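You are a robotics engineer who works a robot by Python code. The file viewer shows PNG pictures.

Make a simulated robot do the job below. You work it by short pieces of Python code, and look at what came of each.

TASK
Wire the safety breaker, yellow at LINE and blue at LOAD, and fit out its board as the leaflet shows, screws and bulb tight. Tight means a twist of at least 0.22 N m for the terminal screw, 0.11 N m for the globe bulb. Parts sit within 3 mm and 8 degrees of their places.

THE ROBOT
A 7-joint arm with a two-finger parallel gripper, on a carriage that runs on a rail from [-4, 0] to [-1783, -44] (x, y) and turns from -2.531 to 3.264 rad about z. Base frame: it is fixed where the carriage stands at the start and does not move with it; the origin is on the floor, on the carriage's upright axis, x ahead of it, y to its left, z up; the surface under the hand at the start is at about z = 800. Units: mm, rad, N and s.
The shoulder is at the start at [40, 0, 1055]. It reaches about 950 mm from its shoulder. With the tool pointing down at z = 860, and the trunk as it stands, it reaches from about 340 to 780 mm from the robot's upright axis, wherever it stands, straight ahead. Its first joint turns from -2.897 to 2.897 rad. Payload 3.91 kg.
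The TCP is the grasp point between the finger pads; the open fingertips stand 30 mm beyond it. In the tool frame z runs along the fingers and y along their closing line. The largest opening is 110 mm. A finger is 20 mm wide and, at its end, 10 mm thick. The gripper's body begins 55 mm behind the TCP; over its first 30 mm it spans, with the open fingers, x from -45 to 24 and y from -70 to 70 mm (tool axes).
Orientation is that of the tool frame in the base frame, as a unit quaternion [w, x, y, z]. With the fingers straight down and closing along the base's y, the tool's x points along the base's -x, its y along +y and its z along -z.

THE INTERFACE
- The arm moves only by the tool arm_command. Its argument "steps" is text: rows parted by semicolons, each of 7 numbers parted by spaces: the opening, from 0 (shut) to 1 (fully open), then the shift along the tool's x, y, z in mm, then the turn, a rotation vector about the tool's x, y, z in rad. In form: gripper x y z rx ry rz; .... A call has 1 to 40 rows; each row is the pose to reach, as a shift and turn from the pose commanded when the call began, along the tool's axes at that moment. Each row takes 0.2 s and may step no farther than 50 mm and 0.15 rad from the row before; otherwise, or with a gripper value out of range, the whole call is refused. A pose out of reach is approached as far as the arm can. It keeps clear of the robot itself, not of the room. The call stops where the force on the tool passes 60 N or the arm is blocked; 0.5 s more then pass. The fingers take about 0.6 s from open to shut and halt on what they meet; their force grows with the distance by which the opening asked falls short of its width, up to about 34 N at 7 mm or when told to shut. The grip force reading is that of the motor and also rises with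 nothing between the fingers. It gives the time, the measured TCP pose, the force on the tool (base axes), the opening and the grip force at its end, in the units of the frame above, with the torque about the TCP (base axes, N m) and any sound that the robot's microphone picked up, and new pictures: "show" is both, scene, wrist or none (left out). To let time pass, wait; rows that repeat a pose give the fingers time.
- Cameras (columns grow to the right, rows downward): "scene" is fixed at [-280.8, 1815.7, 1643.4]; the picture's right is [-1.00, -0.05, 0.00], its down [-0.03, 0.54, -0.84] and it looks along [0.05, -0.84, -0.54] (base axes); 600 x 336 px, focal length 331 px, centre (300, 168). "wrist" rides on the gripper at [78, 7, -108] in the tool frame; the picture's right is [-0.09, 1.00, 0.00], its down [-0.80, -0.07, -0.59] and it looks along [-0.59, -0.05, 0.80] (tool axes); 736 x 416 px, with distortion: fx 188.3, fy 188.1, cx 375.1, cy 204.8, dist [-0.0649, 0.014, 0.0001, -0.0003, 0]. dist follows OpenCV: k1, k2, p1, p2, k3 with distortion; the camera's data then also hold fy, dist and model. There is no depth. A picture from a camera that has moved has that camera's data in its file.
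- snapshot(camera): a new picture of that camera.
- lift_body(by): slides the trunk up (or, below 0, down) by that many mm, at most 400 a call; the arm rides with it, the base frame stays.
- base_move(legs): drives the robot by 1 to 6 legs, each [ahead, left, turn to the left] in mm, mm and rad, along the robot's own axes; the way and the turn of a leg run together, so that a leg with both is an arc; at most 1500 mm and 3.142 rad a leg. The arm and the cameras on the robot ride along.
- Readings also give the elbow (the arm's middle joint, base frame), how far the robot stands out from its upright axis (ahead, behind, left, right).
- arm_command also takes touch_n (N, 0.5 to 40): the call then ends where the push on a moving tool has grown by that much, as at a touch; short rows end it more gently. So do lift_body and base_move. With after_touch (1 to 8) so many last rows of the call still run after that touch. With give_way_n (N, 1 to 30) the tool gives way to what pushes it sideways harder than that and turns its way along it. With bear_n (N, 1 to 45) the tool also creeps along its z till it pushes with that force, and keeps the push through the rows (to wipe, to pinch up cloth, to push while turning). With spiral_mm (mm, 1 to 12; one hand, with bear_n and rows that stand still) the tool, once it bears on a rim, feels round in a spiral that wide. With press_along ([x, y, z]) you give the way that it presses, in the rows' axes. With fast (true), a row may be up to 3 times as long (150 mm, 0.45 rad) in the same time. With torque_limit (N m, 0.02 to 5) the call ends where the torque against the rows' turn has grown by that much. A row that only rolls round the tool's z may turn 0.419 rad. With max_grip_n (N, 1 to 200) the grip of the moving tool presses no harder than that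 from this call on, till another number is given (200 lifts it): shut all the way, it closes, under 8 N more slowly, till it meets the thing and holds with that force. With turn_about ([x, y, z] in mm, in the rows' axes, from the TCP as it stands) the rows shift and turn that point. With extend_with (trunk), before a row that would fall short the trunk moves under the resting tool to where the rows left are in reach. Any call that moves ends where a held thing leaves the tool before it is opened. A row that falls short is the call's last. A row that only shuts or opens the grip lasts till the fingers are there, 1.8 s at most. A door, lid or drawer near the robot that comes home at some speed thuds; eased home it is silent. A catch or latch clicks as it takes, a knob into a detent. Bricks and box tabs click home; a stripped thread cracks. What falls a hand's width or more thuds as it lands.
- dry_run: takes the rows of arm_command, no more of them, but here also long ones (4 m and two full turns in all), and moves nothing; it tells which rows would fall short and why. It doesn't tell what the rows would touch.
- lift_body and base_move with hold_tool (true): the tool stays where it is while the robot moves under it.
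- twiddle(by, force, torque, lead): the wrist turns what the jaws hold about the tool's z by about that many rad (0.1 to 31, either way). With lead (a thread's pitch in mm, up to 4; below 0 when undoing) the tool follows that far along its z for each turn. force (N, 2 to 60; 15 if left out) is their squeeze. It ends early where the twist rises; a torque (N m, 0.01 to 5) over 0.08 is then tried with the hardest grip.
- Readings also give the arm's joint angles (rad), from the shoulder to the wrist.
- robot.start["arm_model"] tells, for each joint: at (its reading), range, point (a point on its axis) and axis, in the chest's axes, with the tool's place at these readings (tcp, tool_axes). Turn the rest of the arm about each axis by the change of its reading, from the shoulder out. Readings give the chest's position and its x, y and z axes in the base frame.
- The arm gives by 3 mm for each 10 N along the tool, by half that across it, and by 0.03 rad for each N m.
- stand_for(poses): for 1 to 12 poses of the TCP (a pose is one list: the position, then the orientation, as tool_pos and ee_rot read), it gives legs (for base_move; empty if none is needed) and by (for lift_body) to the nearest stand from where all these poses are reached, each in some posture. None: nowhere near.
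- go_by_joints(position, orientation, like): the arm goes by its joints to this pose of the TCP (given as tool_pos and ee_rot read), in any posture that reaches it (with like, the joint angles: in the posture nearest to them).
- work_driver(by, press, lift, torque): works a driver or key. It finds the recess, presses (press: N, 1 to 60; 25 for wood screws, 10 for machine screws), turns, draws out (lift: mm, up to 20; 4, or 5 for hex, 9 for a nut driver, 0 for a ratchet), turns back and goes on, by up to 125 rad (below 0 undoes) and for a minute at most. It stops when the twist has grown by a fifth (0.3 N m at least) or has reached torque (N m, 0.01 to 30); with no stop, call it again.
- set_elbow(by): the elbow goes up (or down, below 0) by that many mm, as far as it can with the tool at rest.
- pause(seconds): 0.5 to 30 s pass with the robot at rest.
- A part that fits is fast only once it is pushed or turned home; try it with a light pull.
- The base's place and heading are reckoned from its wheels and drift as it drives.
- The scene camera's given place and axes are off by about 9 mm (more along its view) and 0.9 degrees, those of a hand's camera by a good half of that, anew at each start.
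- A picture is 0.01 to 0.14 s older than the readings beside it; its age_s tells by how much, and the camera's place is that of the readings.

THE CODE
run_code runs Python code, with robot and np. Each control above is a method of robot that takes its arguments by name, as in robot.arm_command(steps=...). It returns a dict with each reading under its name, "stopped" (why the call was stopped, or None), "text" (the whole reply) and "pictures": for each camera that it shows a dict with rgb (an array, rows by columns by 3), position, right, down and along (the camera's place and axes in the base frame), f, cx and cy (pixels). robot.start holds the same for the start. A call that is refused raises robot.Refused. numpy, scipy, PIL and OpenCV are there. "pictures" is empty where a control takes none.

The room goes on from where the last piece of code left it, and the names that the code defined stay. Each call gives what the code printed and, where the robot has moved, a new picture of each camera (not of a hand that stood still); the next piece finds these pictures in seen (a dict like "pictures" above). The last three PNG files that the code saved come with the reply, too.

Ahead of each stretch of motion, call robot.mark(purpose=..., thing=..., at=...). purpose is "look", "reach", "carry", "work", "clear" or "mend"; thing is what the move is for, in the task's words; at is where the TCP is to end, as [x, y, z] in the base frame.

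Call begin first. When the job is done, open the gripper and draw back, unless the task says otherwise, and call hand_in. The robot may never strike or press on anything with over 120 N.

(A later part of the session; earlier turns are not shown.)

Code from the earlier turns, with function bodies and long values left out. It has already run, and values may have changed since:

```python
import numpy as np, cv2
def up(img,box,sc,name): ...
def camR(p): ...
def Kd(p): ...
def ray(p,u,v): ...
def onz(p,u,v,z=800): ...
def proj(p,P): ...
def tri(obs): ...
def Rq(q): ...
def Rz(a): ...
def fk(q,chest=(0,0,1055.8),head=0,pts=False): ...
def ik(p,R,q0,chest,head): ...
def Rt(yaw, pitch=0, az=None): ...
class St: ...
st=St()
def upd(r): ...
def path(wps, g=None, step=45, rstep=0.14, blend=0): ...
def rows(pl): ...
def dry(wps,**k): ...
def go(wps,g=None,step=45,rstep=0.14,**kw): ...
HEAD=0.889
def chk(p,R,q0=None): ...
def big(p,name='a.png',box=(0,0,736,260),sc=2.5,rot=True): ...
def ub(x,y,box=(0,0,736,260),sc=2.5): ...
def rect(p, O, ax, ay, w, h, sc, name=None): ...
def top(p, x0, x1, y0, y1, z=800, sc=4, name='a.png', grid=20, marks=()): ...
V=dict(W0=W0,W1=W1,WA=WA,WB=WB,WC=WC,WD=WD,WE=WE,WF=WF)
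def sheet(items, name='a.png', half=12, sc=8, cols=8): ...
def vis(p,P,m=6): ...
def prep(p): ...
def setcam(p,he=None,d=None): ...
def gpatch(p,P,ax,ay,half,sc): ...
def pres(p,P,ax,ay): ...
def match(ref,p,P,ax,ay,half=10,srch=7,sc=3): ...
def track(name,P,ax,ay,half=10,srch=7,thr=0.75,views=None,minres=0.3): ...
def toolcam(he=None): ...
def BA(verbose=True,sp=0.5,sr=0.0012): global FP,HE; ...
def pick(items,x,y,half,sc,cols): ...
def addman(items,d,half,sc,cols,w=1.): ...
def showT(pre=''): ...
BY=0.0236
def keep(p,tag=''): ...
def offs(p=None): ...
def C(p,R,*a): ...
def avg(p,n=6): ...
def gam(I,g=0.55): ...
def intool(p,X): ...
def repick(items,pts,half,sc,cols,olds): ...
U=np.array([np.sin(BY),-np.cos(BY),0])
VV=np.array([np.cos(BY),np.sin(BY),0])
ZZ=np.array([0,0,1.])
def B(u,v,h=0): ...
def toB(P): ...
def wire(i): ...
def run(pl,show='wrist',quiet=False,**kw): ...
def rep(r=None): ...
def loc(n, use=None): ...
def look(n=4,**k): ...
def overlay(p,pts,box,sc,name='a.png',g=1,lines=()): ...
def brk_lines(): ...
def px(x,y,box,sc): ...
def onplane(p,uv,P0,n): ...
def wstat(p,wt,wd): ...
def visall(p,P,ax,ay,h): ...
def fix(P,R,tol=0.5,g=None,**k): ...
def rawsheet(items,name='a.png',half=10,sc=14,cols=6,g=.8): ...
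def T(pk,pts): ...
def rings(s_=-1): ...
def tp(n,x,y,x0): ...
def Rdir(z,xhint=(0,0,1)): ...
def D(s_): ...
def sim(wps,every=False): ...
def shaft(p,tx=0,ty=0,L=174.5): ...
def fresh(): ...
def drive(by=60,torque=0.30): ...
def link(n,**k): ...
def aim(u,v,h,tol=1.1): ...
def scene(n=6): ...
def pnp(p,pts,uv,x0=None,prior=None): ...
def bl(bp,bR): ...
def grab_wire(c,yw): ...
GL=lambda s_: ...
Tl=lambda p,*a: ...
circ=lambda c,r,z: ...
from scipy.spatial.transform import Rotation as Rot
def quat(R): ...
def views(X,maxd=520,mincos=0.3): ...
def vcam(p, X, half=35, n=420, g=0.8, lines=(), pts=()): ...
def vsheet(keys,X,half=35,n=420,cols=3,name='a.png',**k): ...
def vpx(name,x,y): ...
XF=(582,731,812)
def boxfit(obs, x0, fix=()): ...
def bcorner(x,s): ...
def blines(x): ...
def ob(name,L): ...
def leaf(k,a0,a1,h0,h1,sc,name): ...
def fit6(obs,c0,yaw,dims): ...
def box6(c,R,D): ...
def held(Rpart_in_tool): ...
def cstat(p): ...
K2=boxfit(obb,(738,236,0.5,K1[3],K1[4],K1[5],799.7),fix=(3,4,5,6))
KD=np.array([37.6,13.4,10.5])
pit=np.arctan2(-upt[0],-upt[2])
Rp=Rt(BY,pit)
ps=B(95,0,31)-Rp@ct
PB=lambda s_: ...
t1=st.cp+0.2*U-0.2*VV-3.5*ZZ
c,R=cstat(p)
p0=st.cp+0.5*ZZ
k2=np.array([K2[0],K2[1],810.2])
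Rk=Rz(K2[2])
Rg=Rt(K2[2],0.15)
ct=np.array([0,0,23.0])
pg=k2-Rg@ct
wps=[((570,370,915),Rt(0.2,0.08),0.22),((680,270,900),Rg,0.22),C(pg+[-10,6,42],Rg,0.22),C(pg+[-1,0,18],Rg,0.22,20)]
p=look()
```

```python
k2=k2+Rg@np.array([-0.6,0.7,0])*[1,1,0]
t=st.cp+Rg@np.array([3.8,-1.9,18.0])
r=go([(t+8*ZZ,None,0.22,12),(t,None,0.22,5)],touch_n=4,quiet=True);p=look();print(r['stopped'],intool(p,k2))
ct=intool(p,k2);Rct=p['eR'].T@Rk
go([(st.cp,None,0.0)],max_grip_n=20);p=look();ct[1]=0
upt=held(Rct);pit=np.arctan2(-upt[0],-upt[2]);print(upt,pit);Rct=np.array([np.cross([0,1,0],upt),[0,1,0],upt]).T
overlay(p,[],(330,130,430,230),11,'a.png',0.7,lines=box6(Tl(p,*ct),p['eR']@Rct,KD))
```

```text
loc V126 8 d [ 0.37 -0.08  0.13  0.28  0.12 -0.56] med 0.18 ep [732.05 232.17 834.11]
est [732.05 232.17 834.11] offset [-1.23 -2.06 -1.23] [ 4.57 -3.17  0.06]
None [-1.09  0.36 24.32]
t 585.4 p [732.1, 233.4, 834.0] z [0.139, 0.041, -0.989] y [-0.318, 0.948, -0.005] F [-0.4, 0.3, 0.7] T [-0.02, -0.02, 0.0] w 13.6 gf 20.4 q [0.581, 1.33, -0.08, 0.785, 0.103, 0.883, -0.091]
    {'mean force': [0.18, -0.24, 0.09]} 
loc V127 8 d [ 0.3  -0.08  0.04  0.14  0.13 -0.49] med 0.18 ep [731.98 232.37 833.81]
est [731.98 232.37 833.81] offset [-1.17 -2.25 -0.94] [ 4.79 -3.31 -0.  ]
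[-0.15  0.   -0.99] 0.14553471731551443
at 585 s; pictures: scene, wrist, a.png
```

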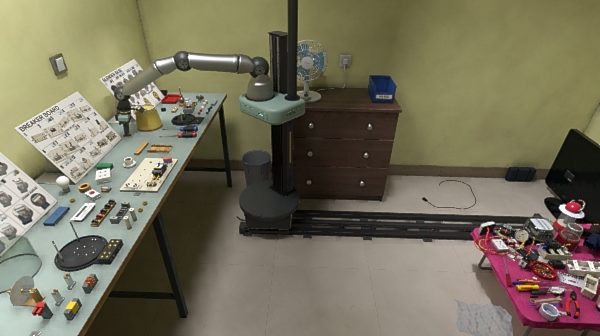

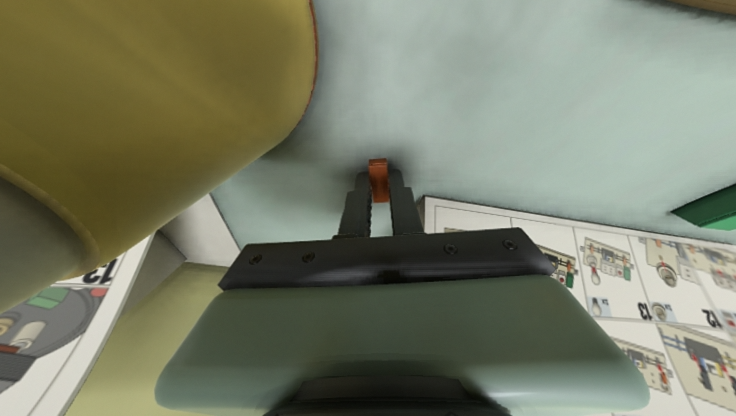

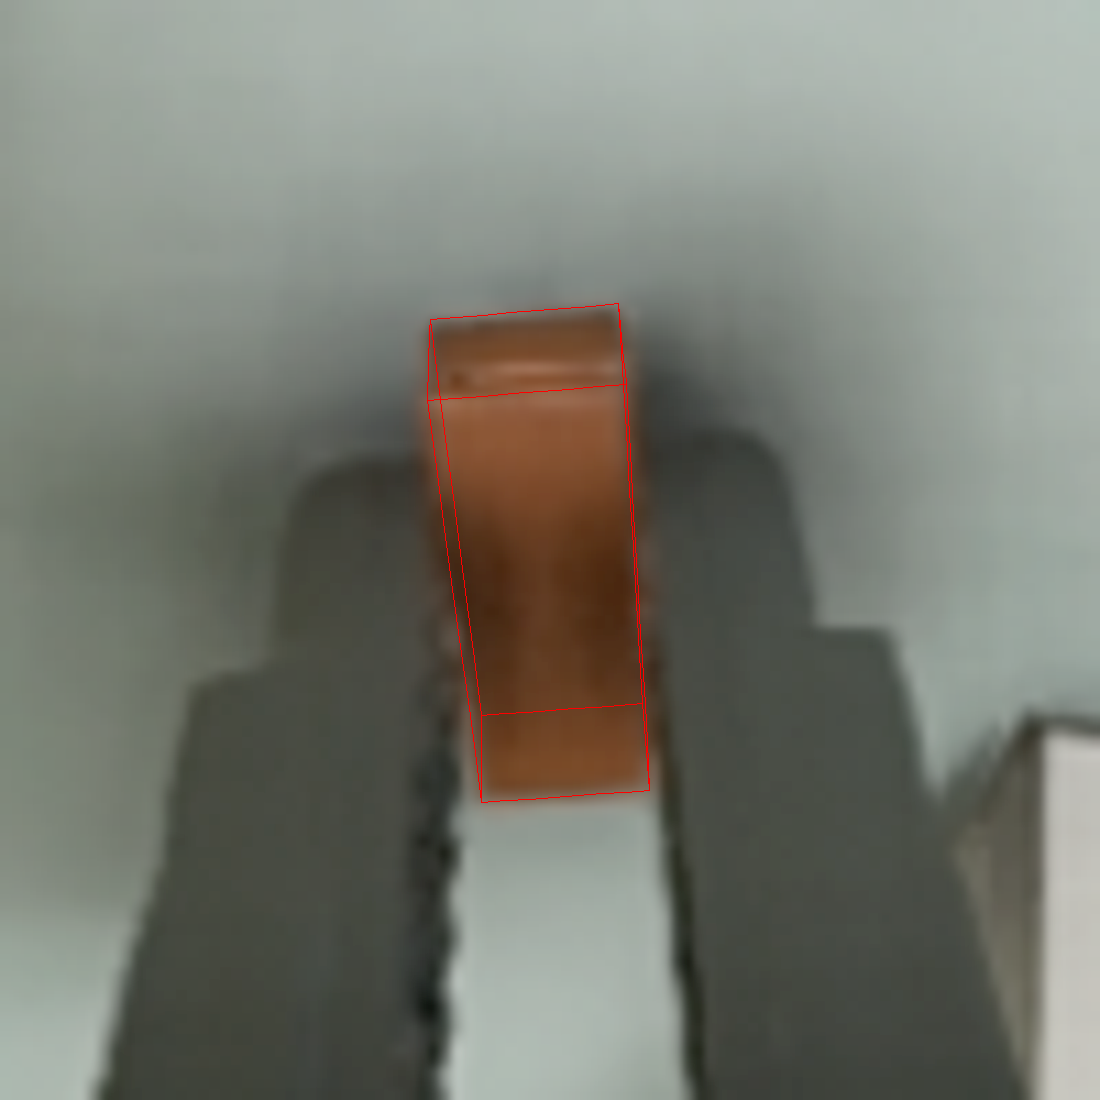

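```python
ct=intool(p,k2);ct[1]=0;ct[0]-=0.1
Rp=Rot.from_rotvec(VV*0.052).as_matrix()@Rt(BY,pit+0.008);print(Rp[:,2])
ps=B(-95,0,22.6)-Rp@(ct+10.5*-upt)-10.5*ZZ;print(ps)
def chk2(p_,R_,dz,q0=None):
    ch=np.array(st.r['chest position'],float)+[0,0,dz];q,e=ik(np.array(p_,float),R_,st.q if q0 is None else q0,ch,HEAD);print(dz,np.round(p_,1),q,'err',round(e,2));return q
q0=np.array([0.1,1.2,-0.1,0.8,0.2,1.0,0.9])
for dz in(0,-80,-130):
    chk2(ps,Rp,dz,q0);chk2(ps+9*ZZ,Rp,dz,q0);chk2(ps+[0,-8,40],Rp,dz,q0)
print(robot.start['arm_model'])
```

```text
[ 0.15  0.05 -0.99]
[389.67 692.59 857.76]
0 [389.7 692.6 857.8] [-0.26  1.43 -0.19  0.51  0.08  1.09  1.08] err 0.0
0 [389.7 692.6 866.8] [-0.26  1.41 -0.18  0.53  0.08  1.09  1.07] err 0.0
0 [389.7 684.6 897.8] [-0.26  1.31 -0.18  0.66  0.07  1.06  1.06] err 0.0
-80 [389.7 692.6 857.8] [-0.26  1.29 -0.18  0.58  0.07  1.16  1.06] err 0.0
-80 [389.7 692.6 866.8] [-0.26  1.28 -0.18  0.57  0.07  1.17  1.06] err 0.0
-80 [389.7 684.6 897.8] [-0.26  1.2  -0.18  0.65  0.06  1.18  1.05] err 0.0
-130 [389.7 692.6 857.8] [-0.26  1.24 -0.18  0.55  0.06  1.24  1.06] err 0.0
-130 [389.7 692.6 866.8] [-0.26  1.23 -0.18  0.54  0.06  1.26  1.06] err 0.0
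-130 [389.7 684.6 897.8] [-0.26  1.16 -0.18  0.59  0.06  1.27  1.05] err 0.0
{'at': [-0.20961, 0.13998, 0.20909, 1.93993, -0.03334, 1.06483, 0.43267], 'range': [[-2.86234, 2.86234], [-1.46608, 2.05949], [-2.56563, 2.56563], [0.03491, 2.56563], [-2.86234, 2.86234], [-2.00713, 2.00713], [-3.00197, 3.00197]], 'point': [[40.0, 0.0, -160.0], [40.0, 0.0, 0.0], [55.6, 3.3, 112.9], [126.0, 26.3, 371.1], [234.7, 75.1, 348.3], [429.1, 164.9, 229.7], [429.1, 164.9, 159.7]], 'axis': [[0.0, 0.0, -1.0], [-0.2081, 0.9781, 0.0], [0.1365, 0.029, 0.9902], [-0.4046, 0.914, 0.029], [0.7941, 0.3668, -0.4846], [-0.4194, 0.9078, -0.0001], [0.0001, -0.0001, -1.0]], 'slides': [False, False, False, False, False, False, False], 'tcp': [429.1, 164.9, 24.7], 'tool_axes': [[-1.0, -0.0001, -0.0001], [-0.0001, 1.0, -0.0001], [0.0001, -0.0001, -1.0]]}
at 585 s; pictures: none, as the robot has not moved
```

```python
robot.mark(purpose='carry',thing='clip',at=ps.tolist())
st.op=np.array([0.3,-0.8,0.8]);st.oR=np.eye(3)
p0=st.cp.copy()
wps=[(p0+[0,2,14],None,0,14),(p0+[-15,25,55],None,0),((600,420,915),Rt(0.2,0.15),0),((470,610,920),Rt(0.08,0.15),0),C(ps+[14,-14,42],Rp,0),C(ps+[0,0,17],Rp,0,15),C(ps+[0,0,8.5],Rp,0,8)]
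sim(wps);go(wps,max_grip_n=200);p=look()
def kstat(p):
    c,R=cstat(p);print('bottom centre',toB(c-R[:,2]*KD[2]));return c,R
c,R=kstat(p)
overlay(p,[],(330,120,430,220),11,'a.png',0.6,lines=box6(c,R,KD)+PB(-1))
```

```text
[730.82 232.12 846.88] [ 0.58  1.29 -0.08  0.83  0.1   0.87 -0.09] 0.0
[715.82 255.12 887.88] [ 0.54  1.19 -0.09  0.92  0.1   0.88 -0.06] 0.0
[600. 420. 915.] [ 0.19  1.06 -0.17  1.13  0.11  0.83  0.36] 0.0
[470. 610. 920.] [-0.15  1.21 -0.24  0.81  0.12  1.04  0.83] 0.0
[403.97 677.79 900.56] [-0.26  1.31 -0.25  0.65  0.14  1.07  1.02] 0.0
[389.97 691.79 875.56] [-0.27  1.39 -0.25  0.55  0.14  1.09  1.05] 0.0
[389.97 691.79 867.06] [-0.27  1.41 -0.25  0.54  0.14  1.09  1.05] 0.0
worst 0.0 rows 23
t 590.3 p [389.0, 693.2, 866.1] z [0.151, 0.052, -0.987] y [-0.028, 0.998, 0.048] F [0.0, 0.6, -0.2] T [-0.03, -0.01, -0.02] w 13.0 gf 34.4 q [-0.269, 1.414, -0.239, 0.525, 0.138, 1.096, 1.051]
loc V128 5 d [ 0.1   0.05  0.18 -0.11  0.11  0.46] med 0.14 ep [388.79 693.03 866.73]
est [388.79 693.03 866.73] offset [ 1.18 -1.24  0.34] [ 2.13 -0.55 -6.12]
top centre [-94.9   -0.98  31.54] long [-0.01  1.    0.01] up [ 0.05 -0.01  1.  ]
bottom centre [-95.42  -0.91  21.06]
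at 590 s; pictures: scene, wrist, a.png
```

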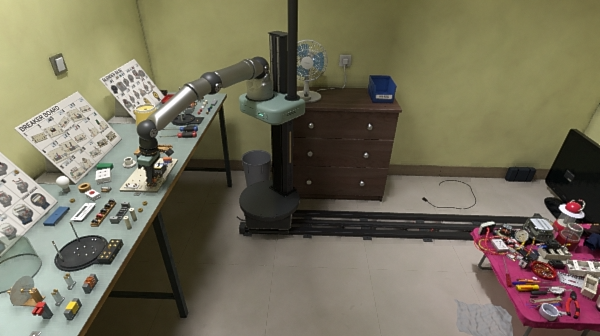

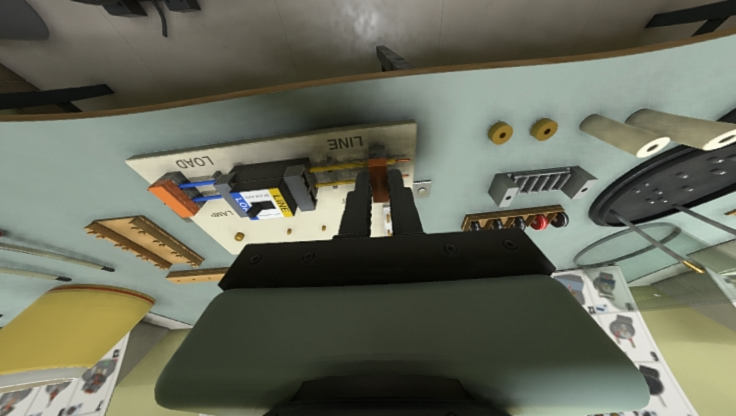

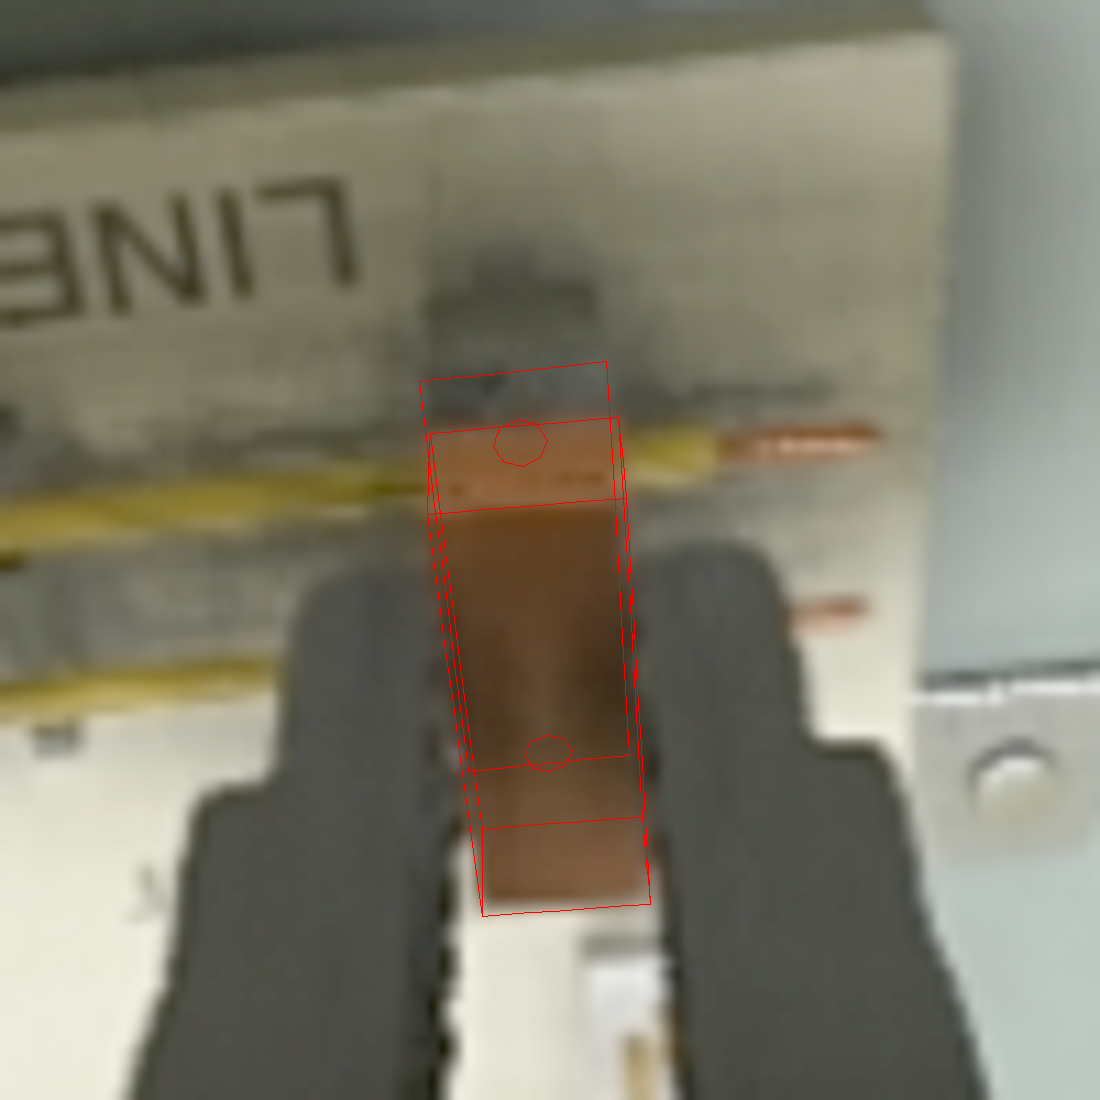

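```python
ct[0]+=0.4
t1=st.cp+0.3*U+0.9*VV-3.5*ZZ
r=go([(t1,None,0,4),(t1-8*ZZ,None,0,1.5)],touch_n=6);p=look();c,R=kstat(p)
overlay(p,[],(330,120,430,220),11,'a.png',0.6,lines=box6(c,R,KD)+PB(-1))
```

```text
t 592.5 p [390.2, 693.9, 858.3] z [0.149, 0.054, -0.987] y [-0.028, 0.998, 0.05] F [0.1, 1.6, 0.1] T [-0.08, 0.01, 0.0] w 13.0 gf 34.2 q [-0.265, 1.438, -0.239, 0.499, 0.138, 1.098, 1.054]
    {'heard': 'snap', 'stopped in row 7': "the force on the tool changed by as much as was asked; the commanded pose now lies on the row's line, as far along as the tool got"} 
loc V129 5 d [ 0.21  0.22 -0.06  0.14  0.02  0.35] med 0.08 ep [389.2  693.56 858.3 ]
est [389.2  693.56 858.3 ] offset [ 1.68 -2.05  0.  ] [ 2.94 -2.53 -6.36]
top centre [-95.4   -0.99  23.04] long [-0.01  1.    0.01] up [ 0.05 -0.01  1.  ]
bottom centre [-95.92  -0.94  12.55]
at 593 s; pictures: scene, wrist, a.png
```

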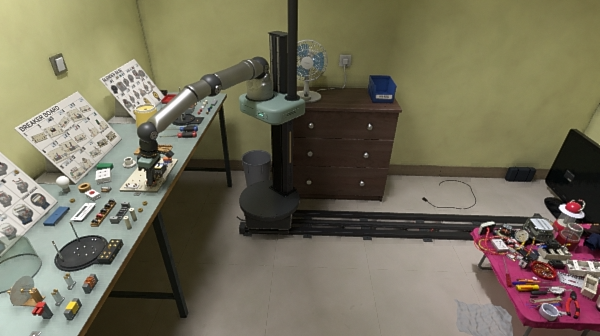

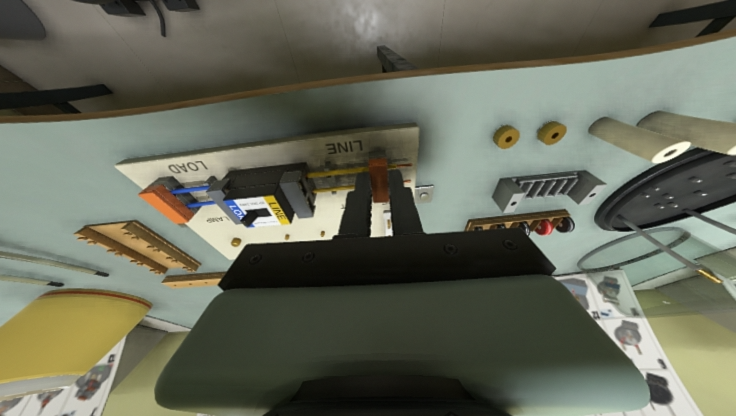

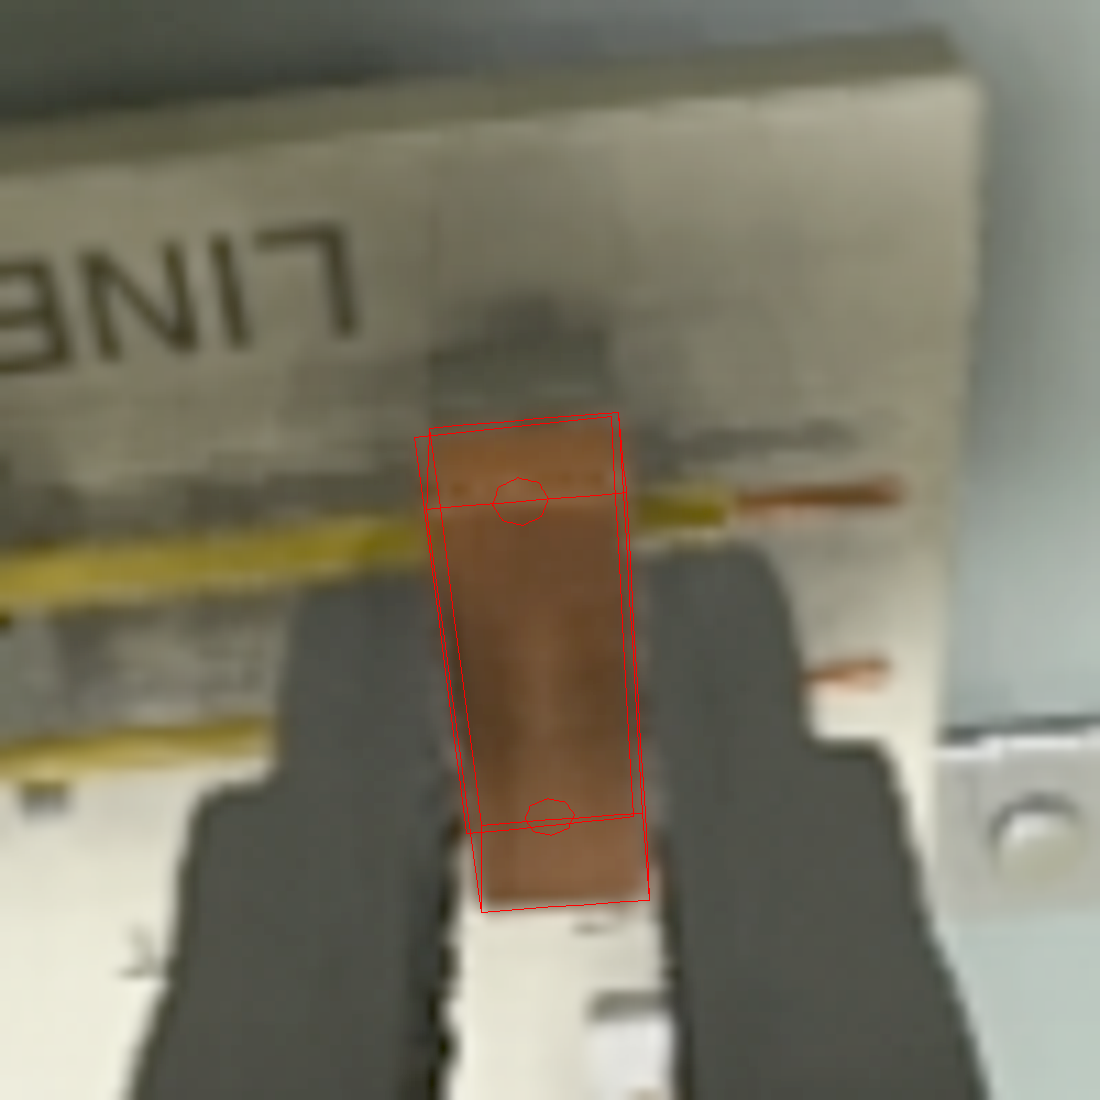

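```python
XH=(476,709,822)
print(views(XH,330))
vsheet(['V24','V55','V23','V123','V124','V7','V44','V45','V114'],XH,38,420,3,'a.png')
vsheet(['V24','V44','V73','V114','V113','V55'],XF,30,420,3,'b.png')
leaf('V125',130,420,0,200,4,'c.png');
```

```text
[('WA', 288, 188, -108, 49), ('V2', 202, 189, -115, 30), ('V3', 196, 184, -115, 27), ('V4', 195, 184, -115, 26), ('V5', 196, 185, -115, 26), ('V6', 206, 195, -113, 25), ('V7', 223, 203, -120, 50), ('V11', 208, 190, -120, 29), ('V12', 203, 184, -120, 26), ('V13', 207, 189, -119, 25), ('V14', 213, 196, -118, 24), ('V15', 245, 229, -117, 41), ('V23', 162, 140, -128, 44), ('V24', 154, 137, -124, 38), ('V39', 321, 249, -176, 72), ('V44', 314, 242, -176, 77), ('V45', 309, 242, -176, 75), ('V54', 203, 182, -123, 47), ('V55', 168, 150, -124, 38), ('V56', 168, 150, -124, 38), ('V116', 250, 239, -113, 34), ('V117', 245, 234, -113, 32), ('V118', 241, 229, -113, 31), ('V119', 272, 262, -113, 41), ('V123', 293, 201, -127, 31), ('V124', 289, 195, -127, 29)]
at 593 s; pictures: a.png, b.png, c.png
```

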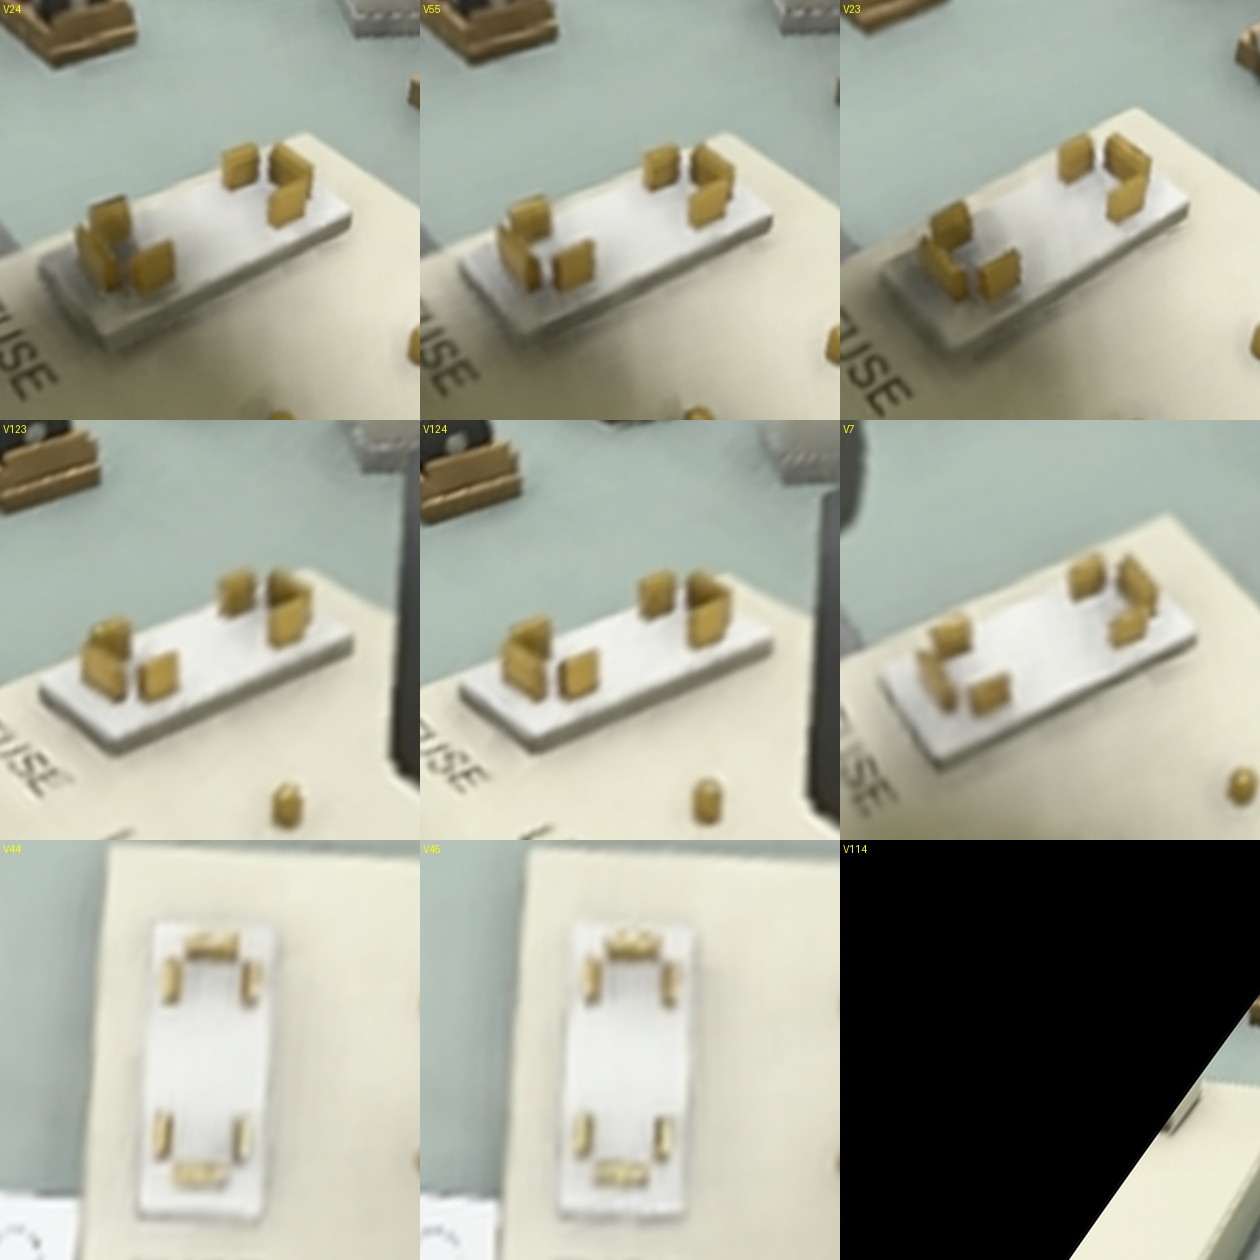

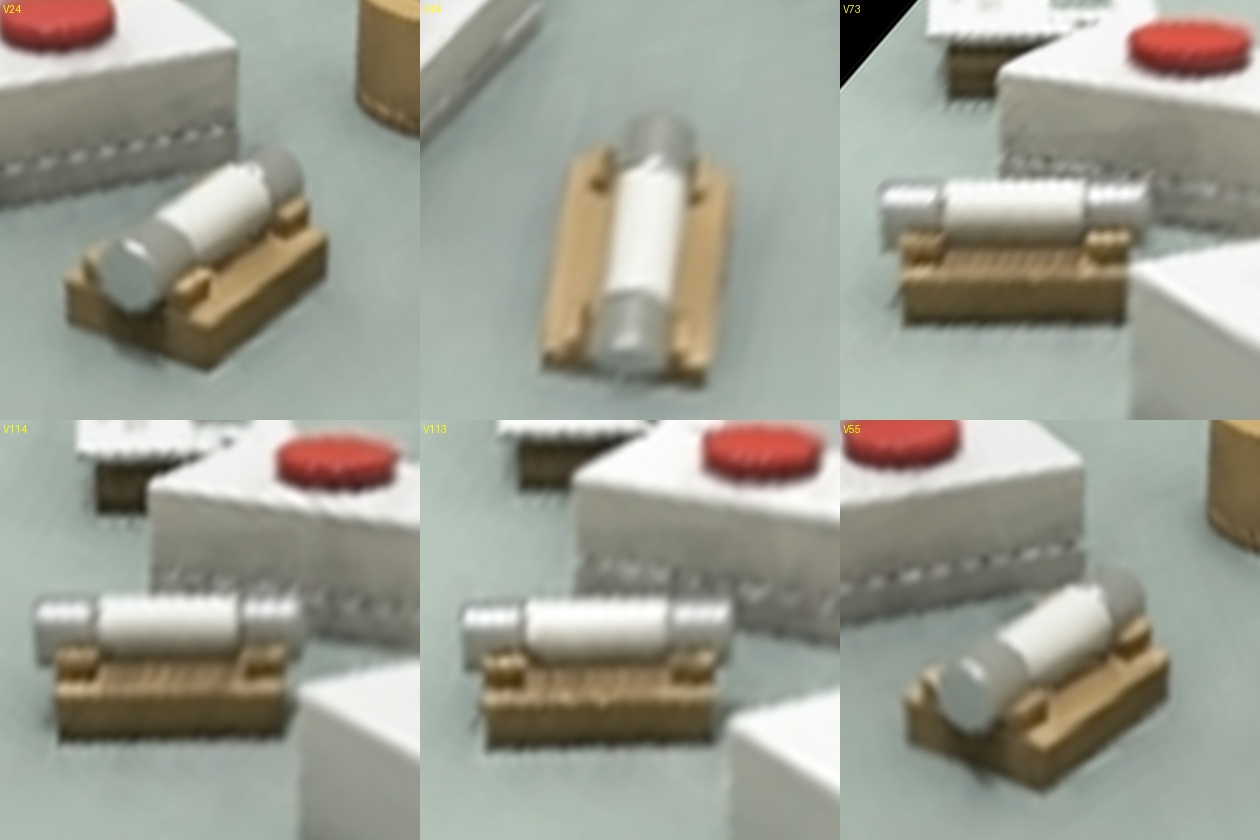

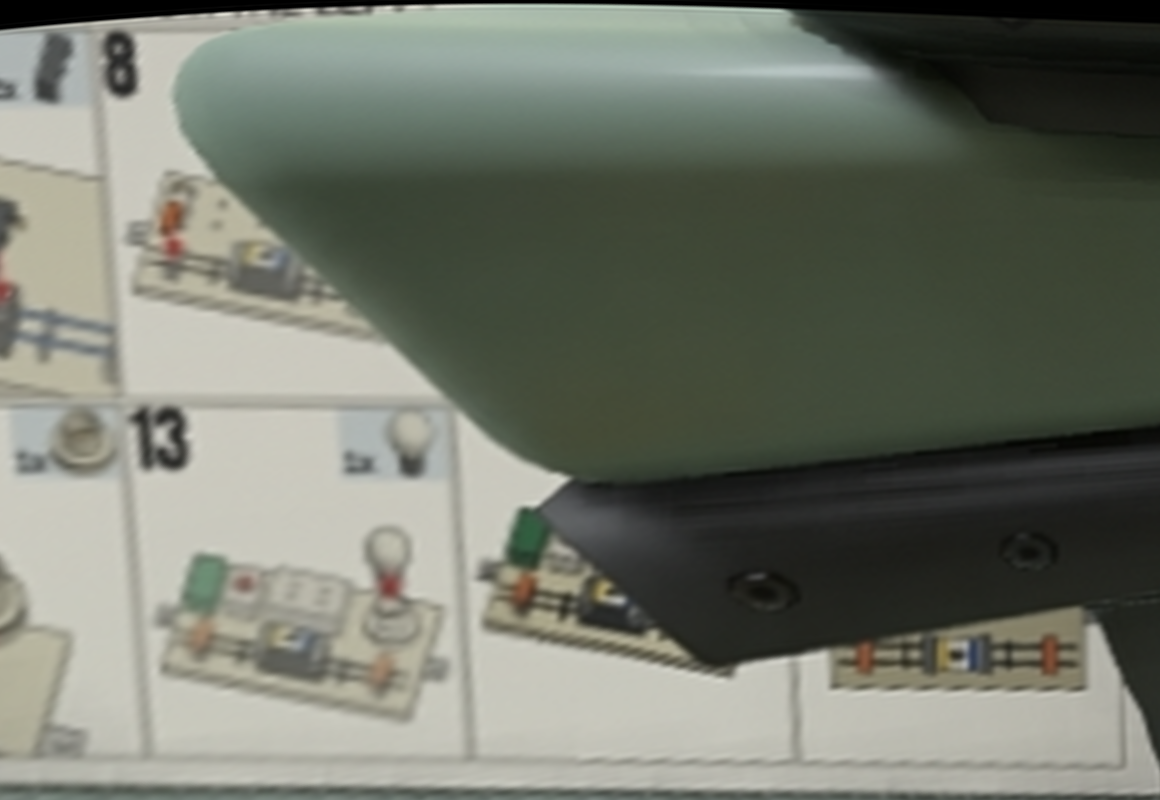

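```python
T3=lambda n,*L:tri([vpx(n,x,y) for x,y in L])
fa=T3('b.png',(129,275),(627,345),(884,217),(37,633),(464,638),(967,695));fb=T3('b.png',(661,135),(1146,212),(301,625),(730,630),(275,172))
print(fa,fb)
oh=ob('a.png',[((39,261),(-1,1,1)),((105,330),(-1,-1,1)),((352,213),(1,-1,1)),((39,688),(-1,1,1)),((115,741),(-1,-1,1)),((354,636),(1,-1,1)),((155,922),(1,1,1)),((277,926),(1,-1,1)),((260,1213),(-1,-1,1)),((138,1206),(-1,1,1)),((881,678),(-1,1,1)),((940,760),(-1,-1,1)),((1199,632),(1,-1,1)),((1190,202),(1,-1,1)),((773,215),(1,-1,1)),((460,260),(-1,1,1))])
HB=boxfit(oh,(476,709,BY,55,23,4,811.65),fix=(6,))
print(toB(np.array([HB[0],HB[1],811.65+HB[5]])))
for L in([(135,259),(556,256),(980,267),(143,667),(246,1158)],[(172,240),(593,238),(1015,247),(177,652),(245,1116)],[(135,293),(556,291),(982,300),(143,700)]):
    X=T3('a.png',*L);print(toB(X[0]),X[1])
for xy in[(213,946),(201,1175),(172,980),(251,984),(162,1134),(242,1137)]:
    p_,u_,v_=vpx('a.png',*xy);print(toB(onz(p_,u_,v_,821)))
print(V['V114']['position'],V['V73']['position'])
```

```text
(array([558.64, 727.6 , 812.77]), [[0.1, -0.1], [-1.3, 0.4], [0.7, 0.6], [-1.6, 0.4], [0.1, 0.4], [0.2, -0.1]]) (array([595.37, 728.55, 812.96]), [[0.7, -0.2], [0.7, 0.2], [-0.8, -0.2], [0.8, -0.2], [0.2, -0.5]])
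box [474.5 709.4] yaw 0.026 (1.5 deg) LWH [54.7 22.3  4.4] z0 811.6 res [0.3 1.  0.1 1.  0.2 0.1 0.3 0.6 0.5 0.6 0.9 0.1 0.2 0.1 0.1 0.3]
[-108.06   80.22    4.42]
[-100.43   61.6    14.3 ] [[-0.0, 0.3], [0.3, -0.0], [-0.2, -1.1], [0.4, 0.3], [-0.0, -0.2]]
[-100.89   69.13   14.11] [[-0.0, 0.1], [0.3, -0.1], [-0.3, -0.6], [0.3, 0.2], [-0.0, -0.2]]
[-100.23   61.13    7.19] [[-0.2, 0.3], [0.1, 0.2], [-0.1, -0.4], [-0.0, -0.1]]
[-108.12  101.63    9.35]
[-107.99   58.97    9.35]
[-115.28   94.74    9.35]
[-100.78   94.76    9.35]
[-115.38   66.01    9.35]
[-101.02   66.24    9.35]
[575.54 423.31 915.78] [581.68 359.7  933.35]
at 593 s; pictures: none, as the robot has not moved
```

```python
s=scene(10)
f=lambda *a:Tl(p,*a)
uv=proj(s,f(0,0,-80));print(uv)
L=[[f(-45,0,-55),f(24,0,-55),f(24,0,-85),f(-45,0,-85),f(-45,0,-55)],[f(0,0,30),f(0,0,-205)],[f(78,7,-108),f(70,7,-100)]]
I=overlay(s,[],(int(uv[0])-45,int(uv[1])-45,int(uv[0])+45,int(uv[1])+40),12,'a.png',0.6)
I=overlay(s,[],(int(uv[0])-45,int(uv[1])-45,int(uv[0])+45,int(uv[1])+40),12,'b.png',0.6,lines=L)
```

```text
[154.62 158.87]
at 593 s; pictures: a.png, b.png
```

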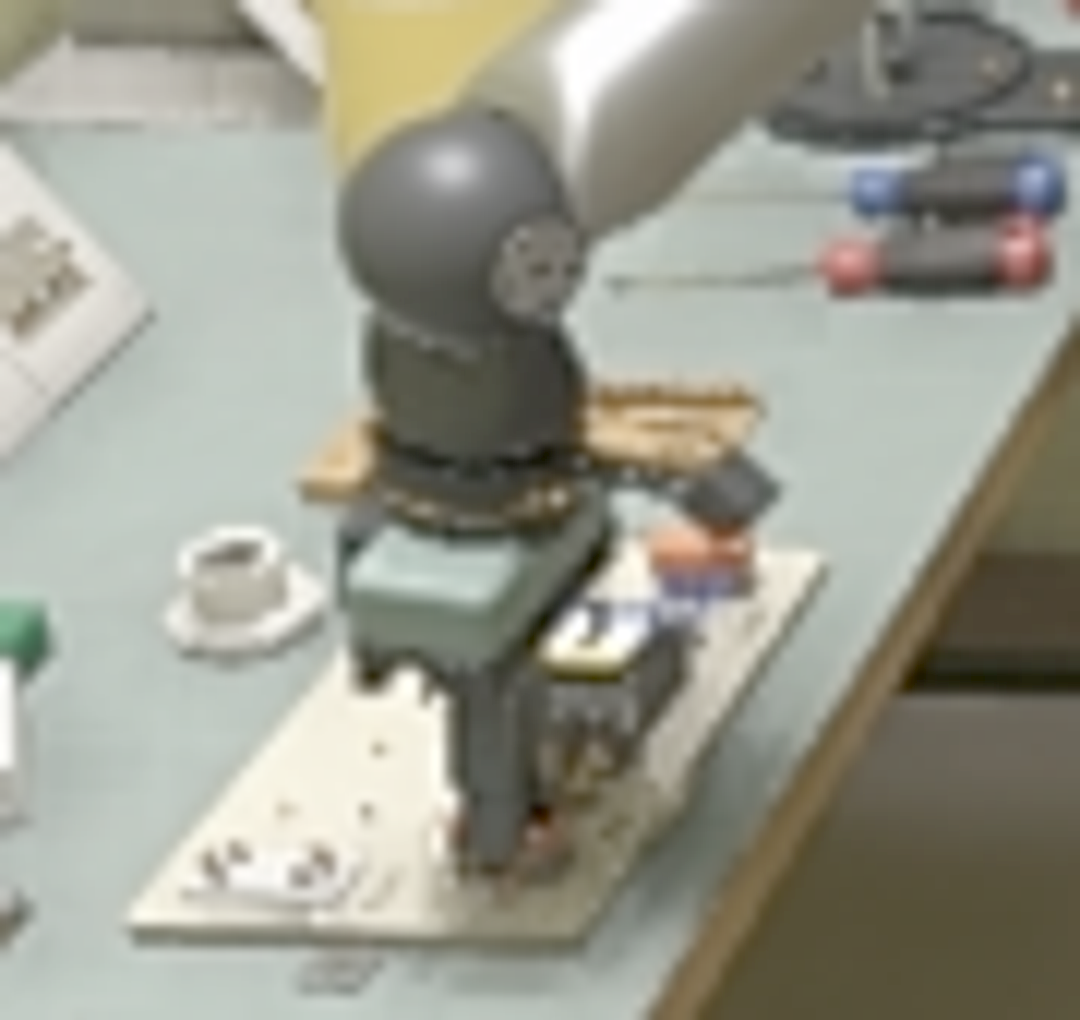

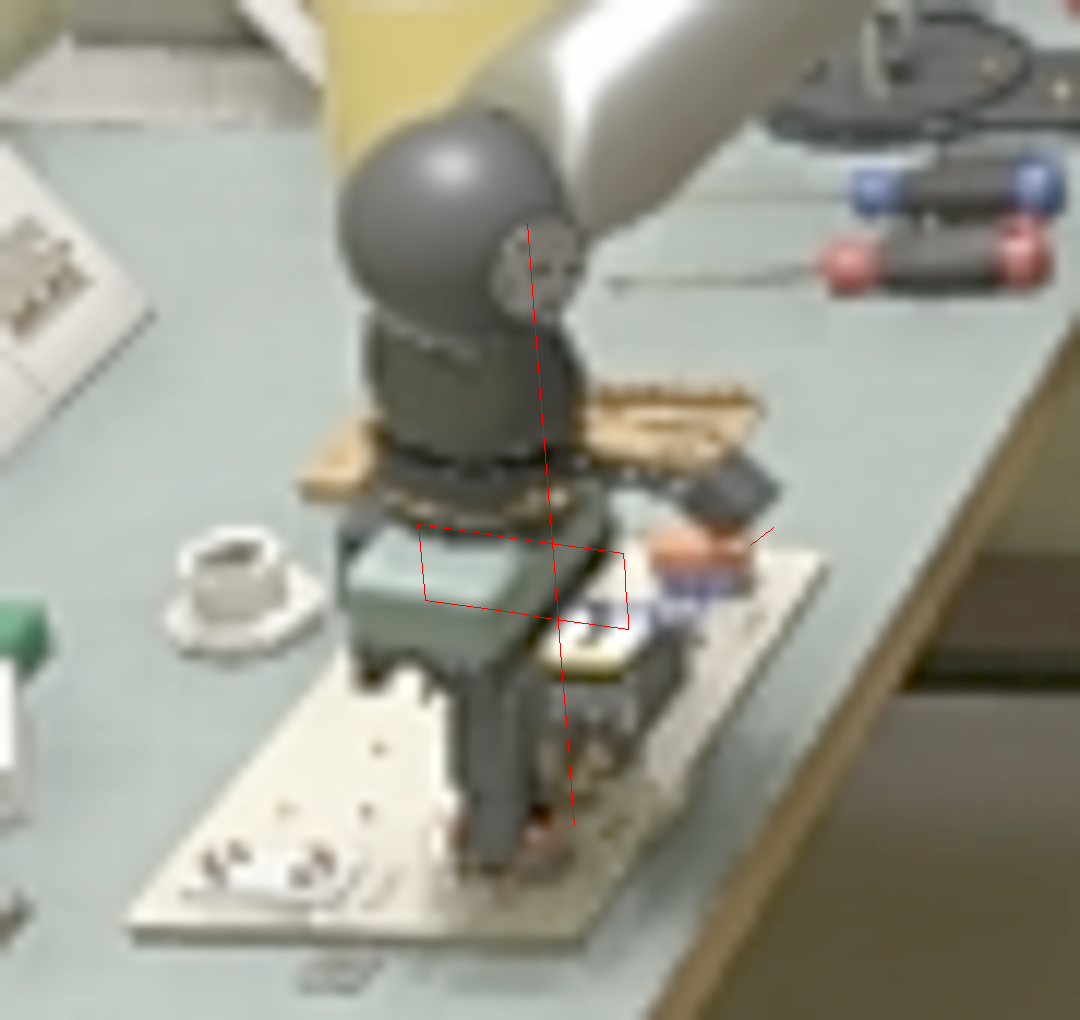

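```python
def sim2(wps,dz,q0=None,start=None,every=False):
    ch=np.array(st.r['chest position'],float)+[0,0,dz];q=st.q.copy() if q0 is None else np.array(q0,float);worst=0
    sv=(st.cp,st.cR)
    if start is not None: st.cp,st.cR=start
    P=path(wps);st.cp,st.cR=sv
    for g,p_,R_ in P:
        q,e=ik(p_,R_,q,ch,HEAD);worst=max(worst,e)
        if every or any(np.allclose(p_,w[0]) for w in wps): print(p_,q,round(e,2))
    print('worst',round(worst,2),'rows',len(P));return q
Rtop=lambda az,t:Rt(az-np.pi,t,az=az)
fc=np.array([577.0,728.1,812.8]);ft=np.array([-8,0,28.0])
for gam_,t_ in((10,58),(8,60),(12,55)):
    Rf=Rtop(np.radians(91.5-gam_),np.radians(t_));pf=fc-Rf@ft;print(gam_,t_,pf)
    wps=[(st.cp+[0,-5,45],None),((470,660,915),Rt(-0.9,0.35,az=1.0)),(pf+[-8,-18,45],Rtop(np.radians(91.5-gam_),np.radians(t_-8))),(pf+[0,0,14],Rf),(pf,Rf)]
    sim2(wps,-140)
```

```text
10 58 [574.12 708.81 834.42]
[390.88 686.51 903.3 ] [-0.27  1.17 -0.25  0.53  0.13  1.33  1.03] 0.0
[470. 660. 915.] [-0.19  1.03 -0.32  0.82  0.35  0.98  1.71] 0.0
[566.12 690.81 879.42] [ 0.11  1.22 -0.02  0.68  0.87  0.67  1.96] 0.0
[574.12 708.81 848.42] [0.16 1.33 0.13 0.61 0.97 0.58 1.76] 0.0
[574.12 708.81 834.42] [0.16 1.36 0.14 0.6  0.98 0.57 1.74] 0.0
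worst 0.0 rows 19
8 60 [574.71 707.98 833.73]
[390.88 686.51 903.3 ] [-0.27  1.17 -0.25  0.53  0.13  1.33  1.03] 0.0
[470. 660. 915.] [-0.19  1.03 -0.32  0.82  0.35  0.98  1.71] 0.0
[566.71 689.98 878.73] [0.14 1.23 0.03 0.68 0.89 0.67 1.87] 0.0
[574.71 707.98 847.73] [0.18 1.35 0.17 0.59 1.   0.6  1.68] 0.0
[574.71 707.98 833.73] [0.18 1.38 0.18 0.58 1.   0.6  1.67] 0.0
worst 0.0 rows 19
12 55 [573.66 710.06 835.41]
[390.88 686.51 903.3 ] [-0.27  1.17 -0.25  0.53  0.13  1.33  1.03] 0.0
[470. 660. 915.] [-0.19  1.03 -0.32  0.82  0.35  0.98  1.71] 0.0
[565.66 692.06 880.41] [ 0.07  1.23 -0.09  0.64  0.82  0.7   2.08] 0.0
[573.66 710.06 849.41] [0.12 1.33 0.05 0.59 0.92 0.58 1.89] 0.0
[573.66 710.06 835.41] [0.12 1.35 0.06 0.58 0.92 0.57 1.87] 0.0
worst 0.0 rows 19
at 593 s; pictures: none, as the robot has not moved
```

```python
p0=st.cp+0.3*ZZ
robot.mark(purpose='clear',thing='clip',at=(p0+[0,-5,50]).tolist())
go([(p0,None,0.2),(p0+[0,0,16],None,0.2,16),(p0+[6,-8,50],None,0.46)],quiet=True);p=look()
overlay(p,[],(330,100,430,200),9,'b.png',0.6,lines=box6(B(-95,0,23),Rz(BY),KD))
Rf=Rtop(np.radians(83.5),np.radians(60));pf=fc-Rf@ft
robot.mark(purpose='reach',thing='fuse',at=pf.tolist())
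r=upd(robot.lift_body(by=-140,hold_tool=True));rep();print(r['text'])
```

```text
loc V130 9 d [-0.04  0.25  0.82  0.49 -0.09 -1.01] med 0.18 ep [396.83 685.06 908.4 ]
est [396.83 685.06 908.4 ] offset [ 0.05 -1.56  0.2 ] [ 0.45 -0.81 -5.46]
t 596.8 p [397.5, 684.7, 907.6] z [0.149, 0.054, -0.987] y [-0.028, 0.998, 0.05] F [-0.3, -0.1, 0.1] T [0.04, 0.0, 0.01] w 50.2 gf 0.1 q [-0.253, 1.192, -0.255, 0.473, 0.134, 1.368, 1.014]
clock: 596.8
tool_pos: [397.5, 684.7, 907.6]
ee_rot: [0.075, -0.012, 0.997, 0.026]
wrist_force: [-0.3, -0.1, 0.1]
torque: [0.04, 0.0, 0.01]
gripper_width: 50.2
finger_force: 0.1
joint angles: [-0.253, 1.192, -0.255, 0.473, 0.134, 1.368, 1.014]
elbow: [187.2, 362.3, 1102.6]
trunk travel left (down, up): [-442.0, 148.0]
robot x, y, heading: [2.0, -0.1, 0.889]
stands out: [832.0, 1384.0, 1592.0, 233.0]
chest position: [-0.2, -0.2, 995.4]
chest axes: [[0.6308, 0.7759, 0.0001], [-0.7759, 0.6308, 0.0001], [0.0, -0.0001, 1.0]]
at 597 s; pictures: scene, wrist, b.png
```

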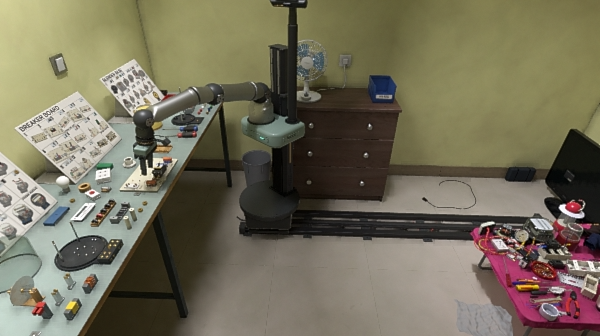

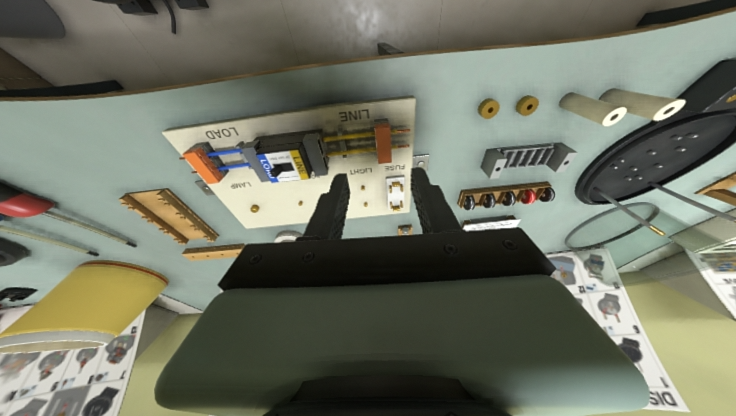

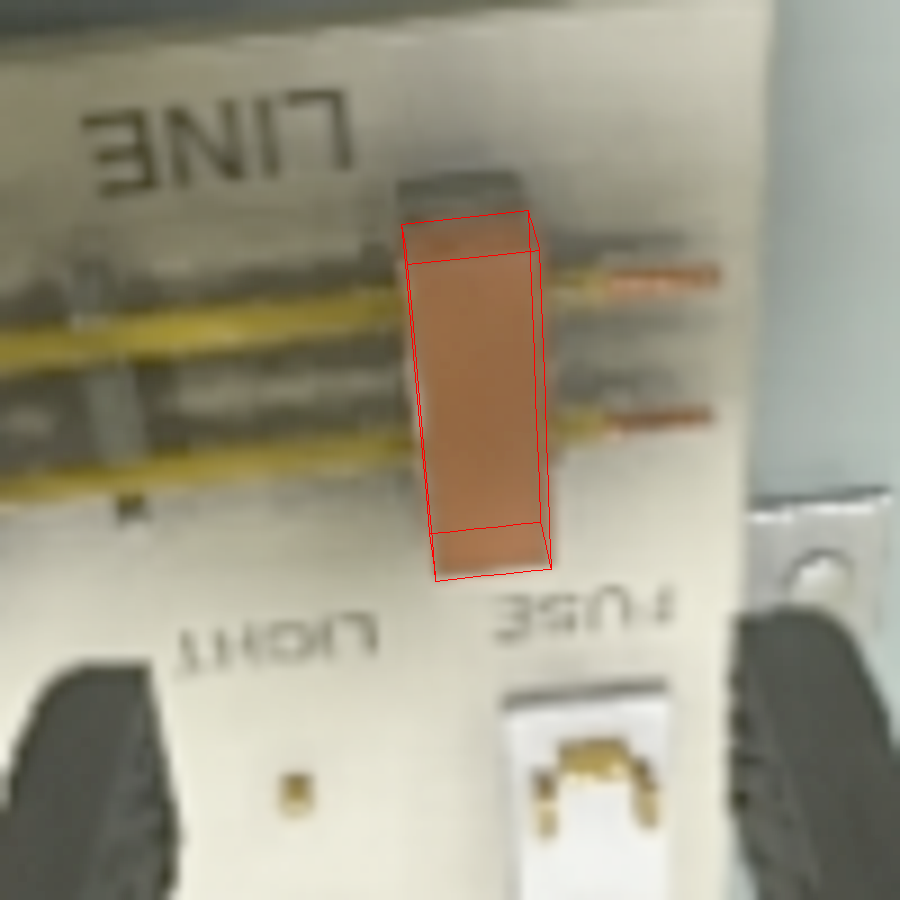

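```python
wps=[((470,665,915),Rt(-0.9,0.35,az=1.0),0.46),(pf+[-8,-18,48],Rtop(np.radians(83.5),np.radians(52)),0.46),(pf+[0,-3,18],Rf,0.46,20)]
sim(wps);dry(wps)
go(wps);p=look();print(intool(p,fc))
def cyl(c,ax,L=38,r=5.1):
    ax=np.array(ax,float);a=np.cross(ax,ZZ);a/=np.linalg.norm(a);b=np.cross(a,ax)
    return [[c+ax*s*L/2+r*(a*np.cos(t)+b*np.sin(t)) for t in np.linspace(0,6.283,17)] for s in(-1,1)]+[[c-ax*L/2,c+ax*L/2]]
fax=np.array([np.cos(0.026),np.sin(0.026),0])
overlay(p,[fc],(310,120,450,230),9,'a.png',0.7,lines=cyl(fc,fax))
```

```text
[470. 665. 915.] [-0.19  1.05 -0.33  0.78  0.35  1.    1.72] 0.0
[566.71 689.98 881.73] [0.14 1.22 0.03 0.68 0.89 0.68 1.88] 0.0
[574.71 704.98 851.73] [0.19 1.33 0.17 0.62 1.   0.6  1.68] 0.0
worst 0.0 rows 17
every row is in reach
t 600.6 p [576.2, 707.9, 849.9] z [0.095, 0.86, -0.501] y [0.994, -0.113, -0.005] F [-0.3, 0.8, -0.2] T [-0.05, -0.02, -0.01] w 50.2 gf 0.1 q [0.183, 1.351, 0.185, 0.585, 0.963, 0.607, 1.707]
loc V131 4 d [-0.06 -0.3  -0.19  0.15  0.2  -0.4 ] med 0.21 ep [575.49 707.41 850.52]
est [575.49 707.41 850.52] offset [-0.78 -2.43  1.21] [ 1.11 -5.26  1.13]
[-22.25  -0.67  36.85]
at 601 s; pictures: scene, wrist, a.png
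```

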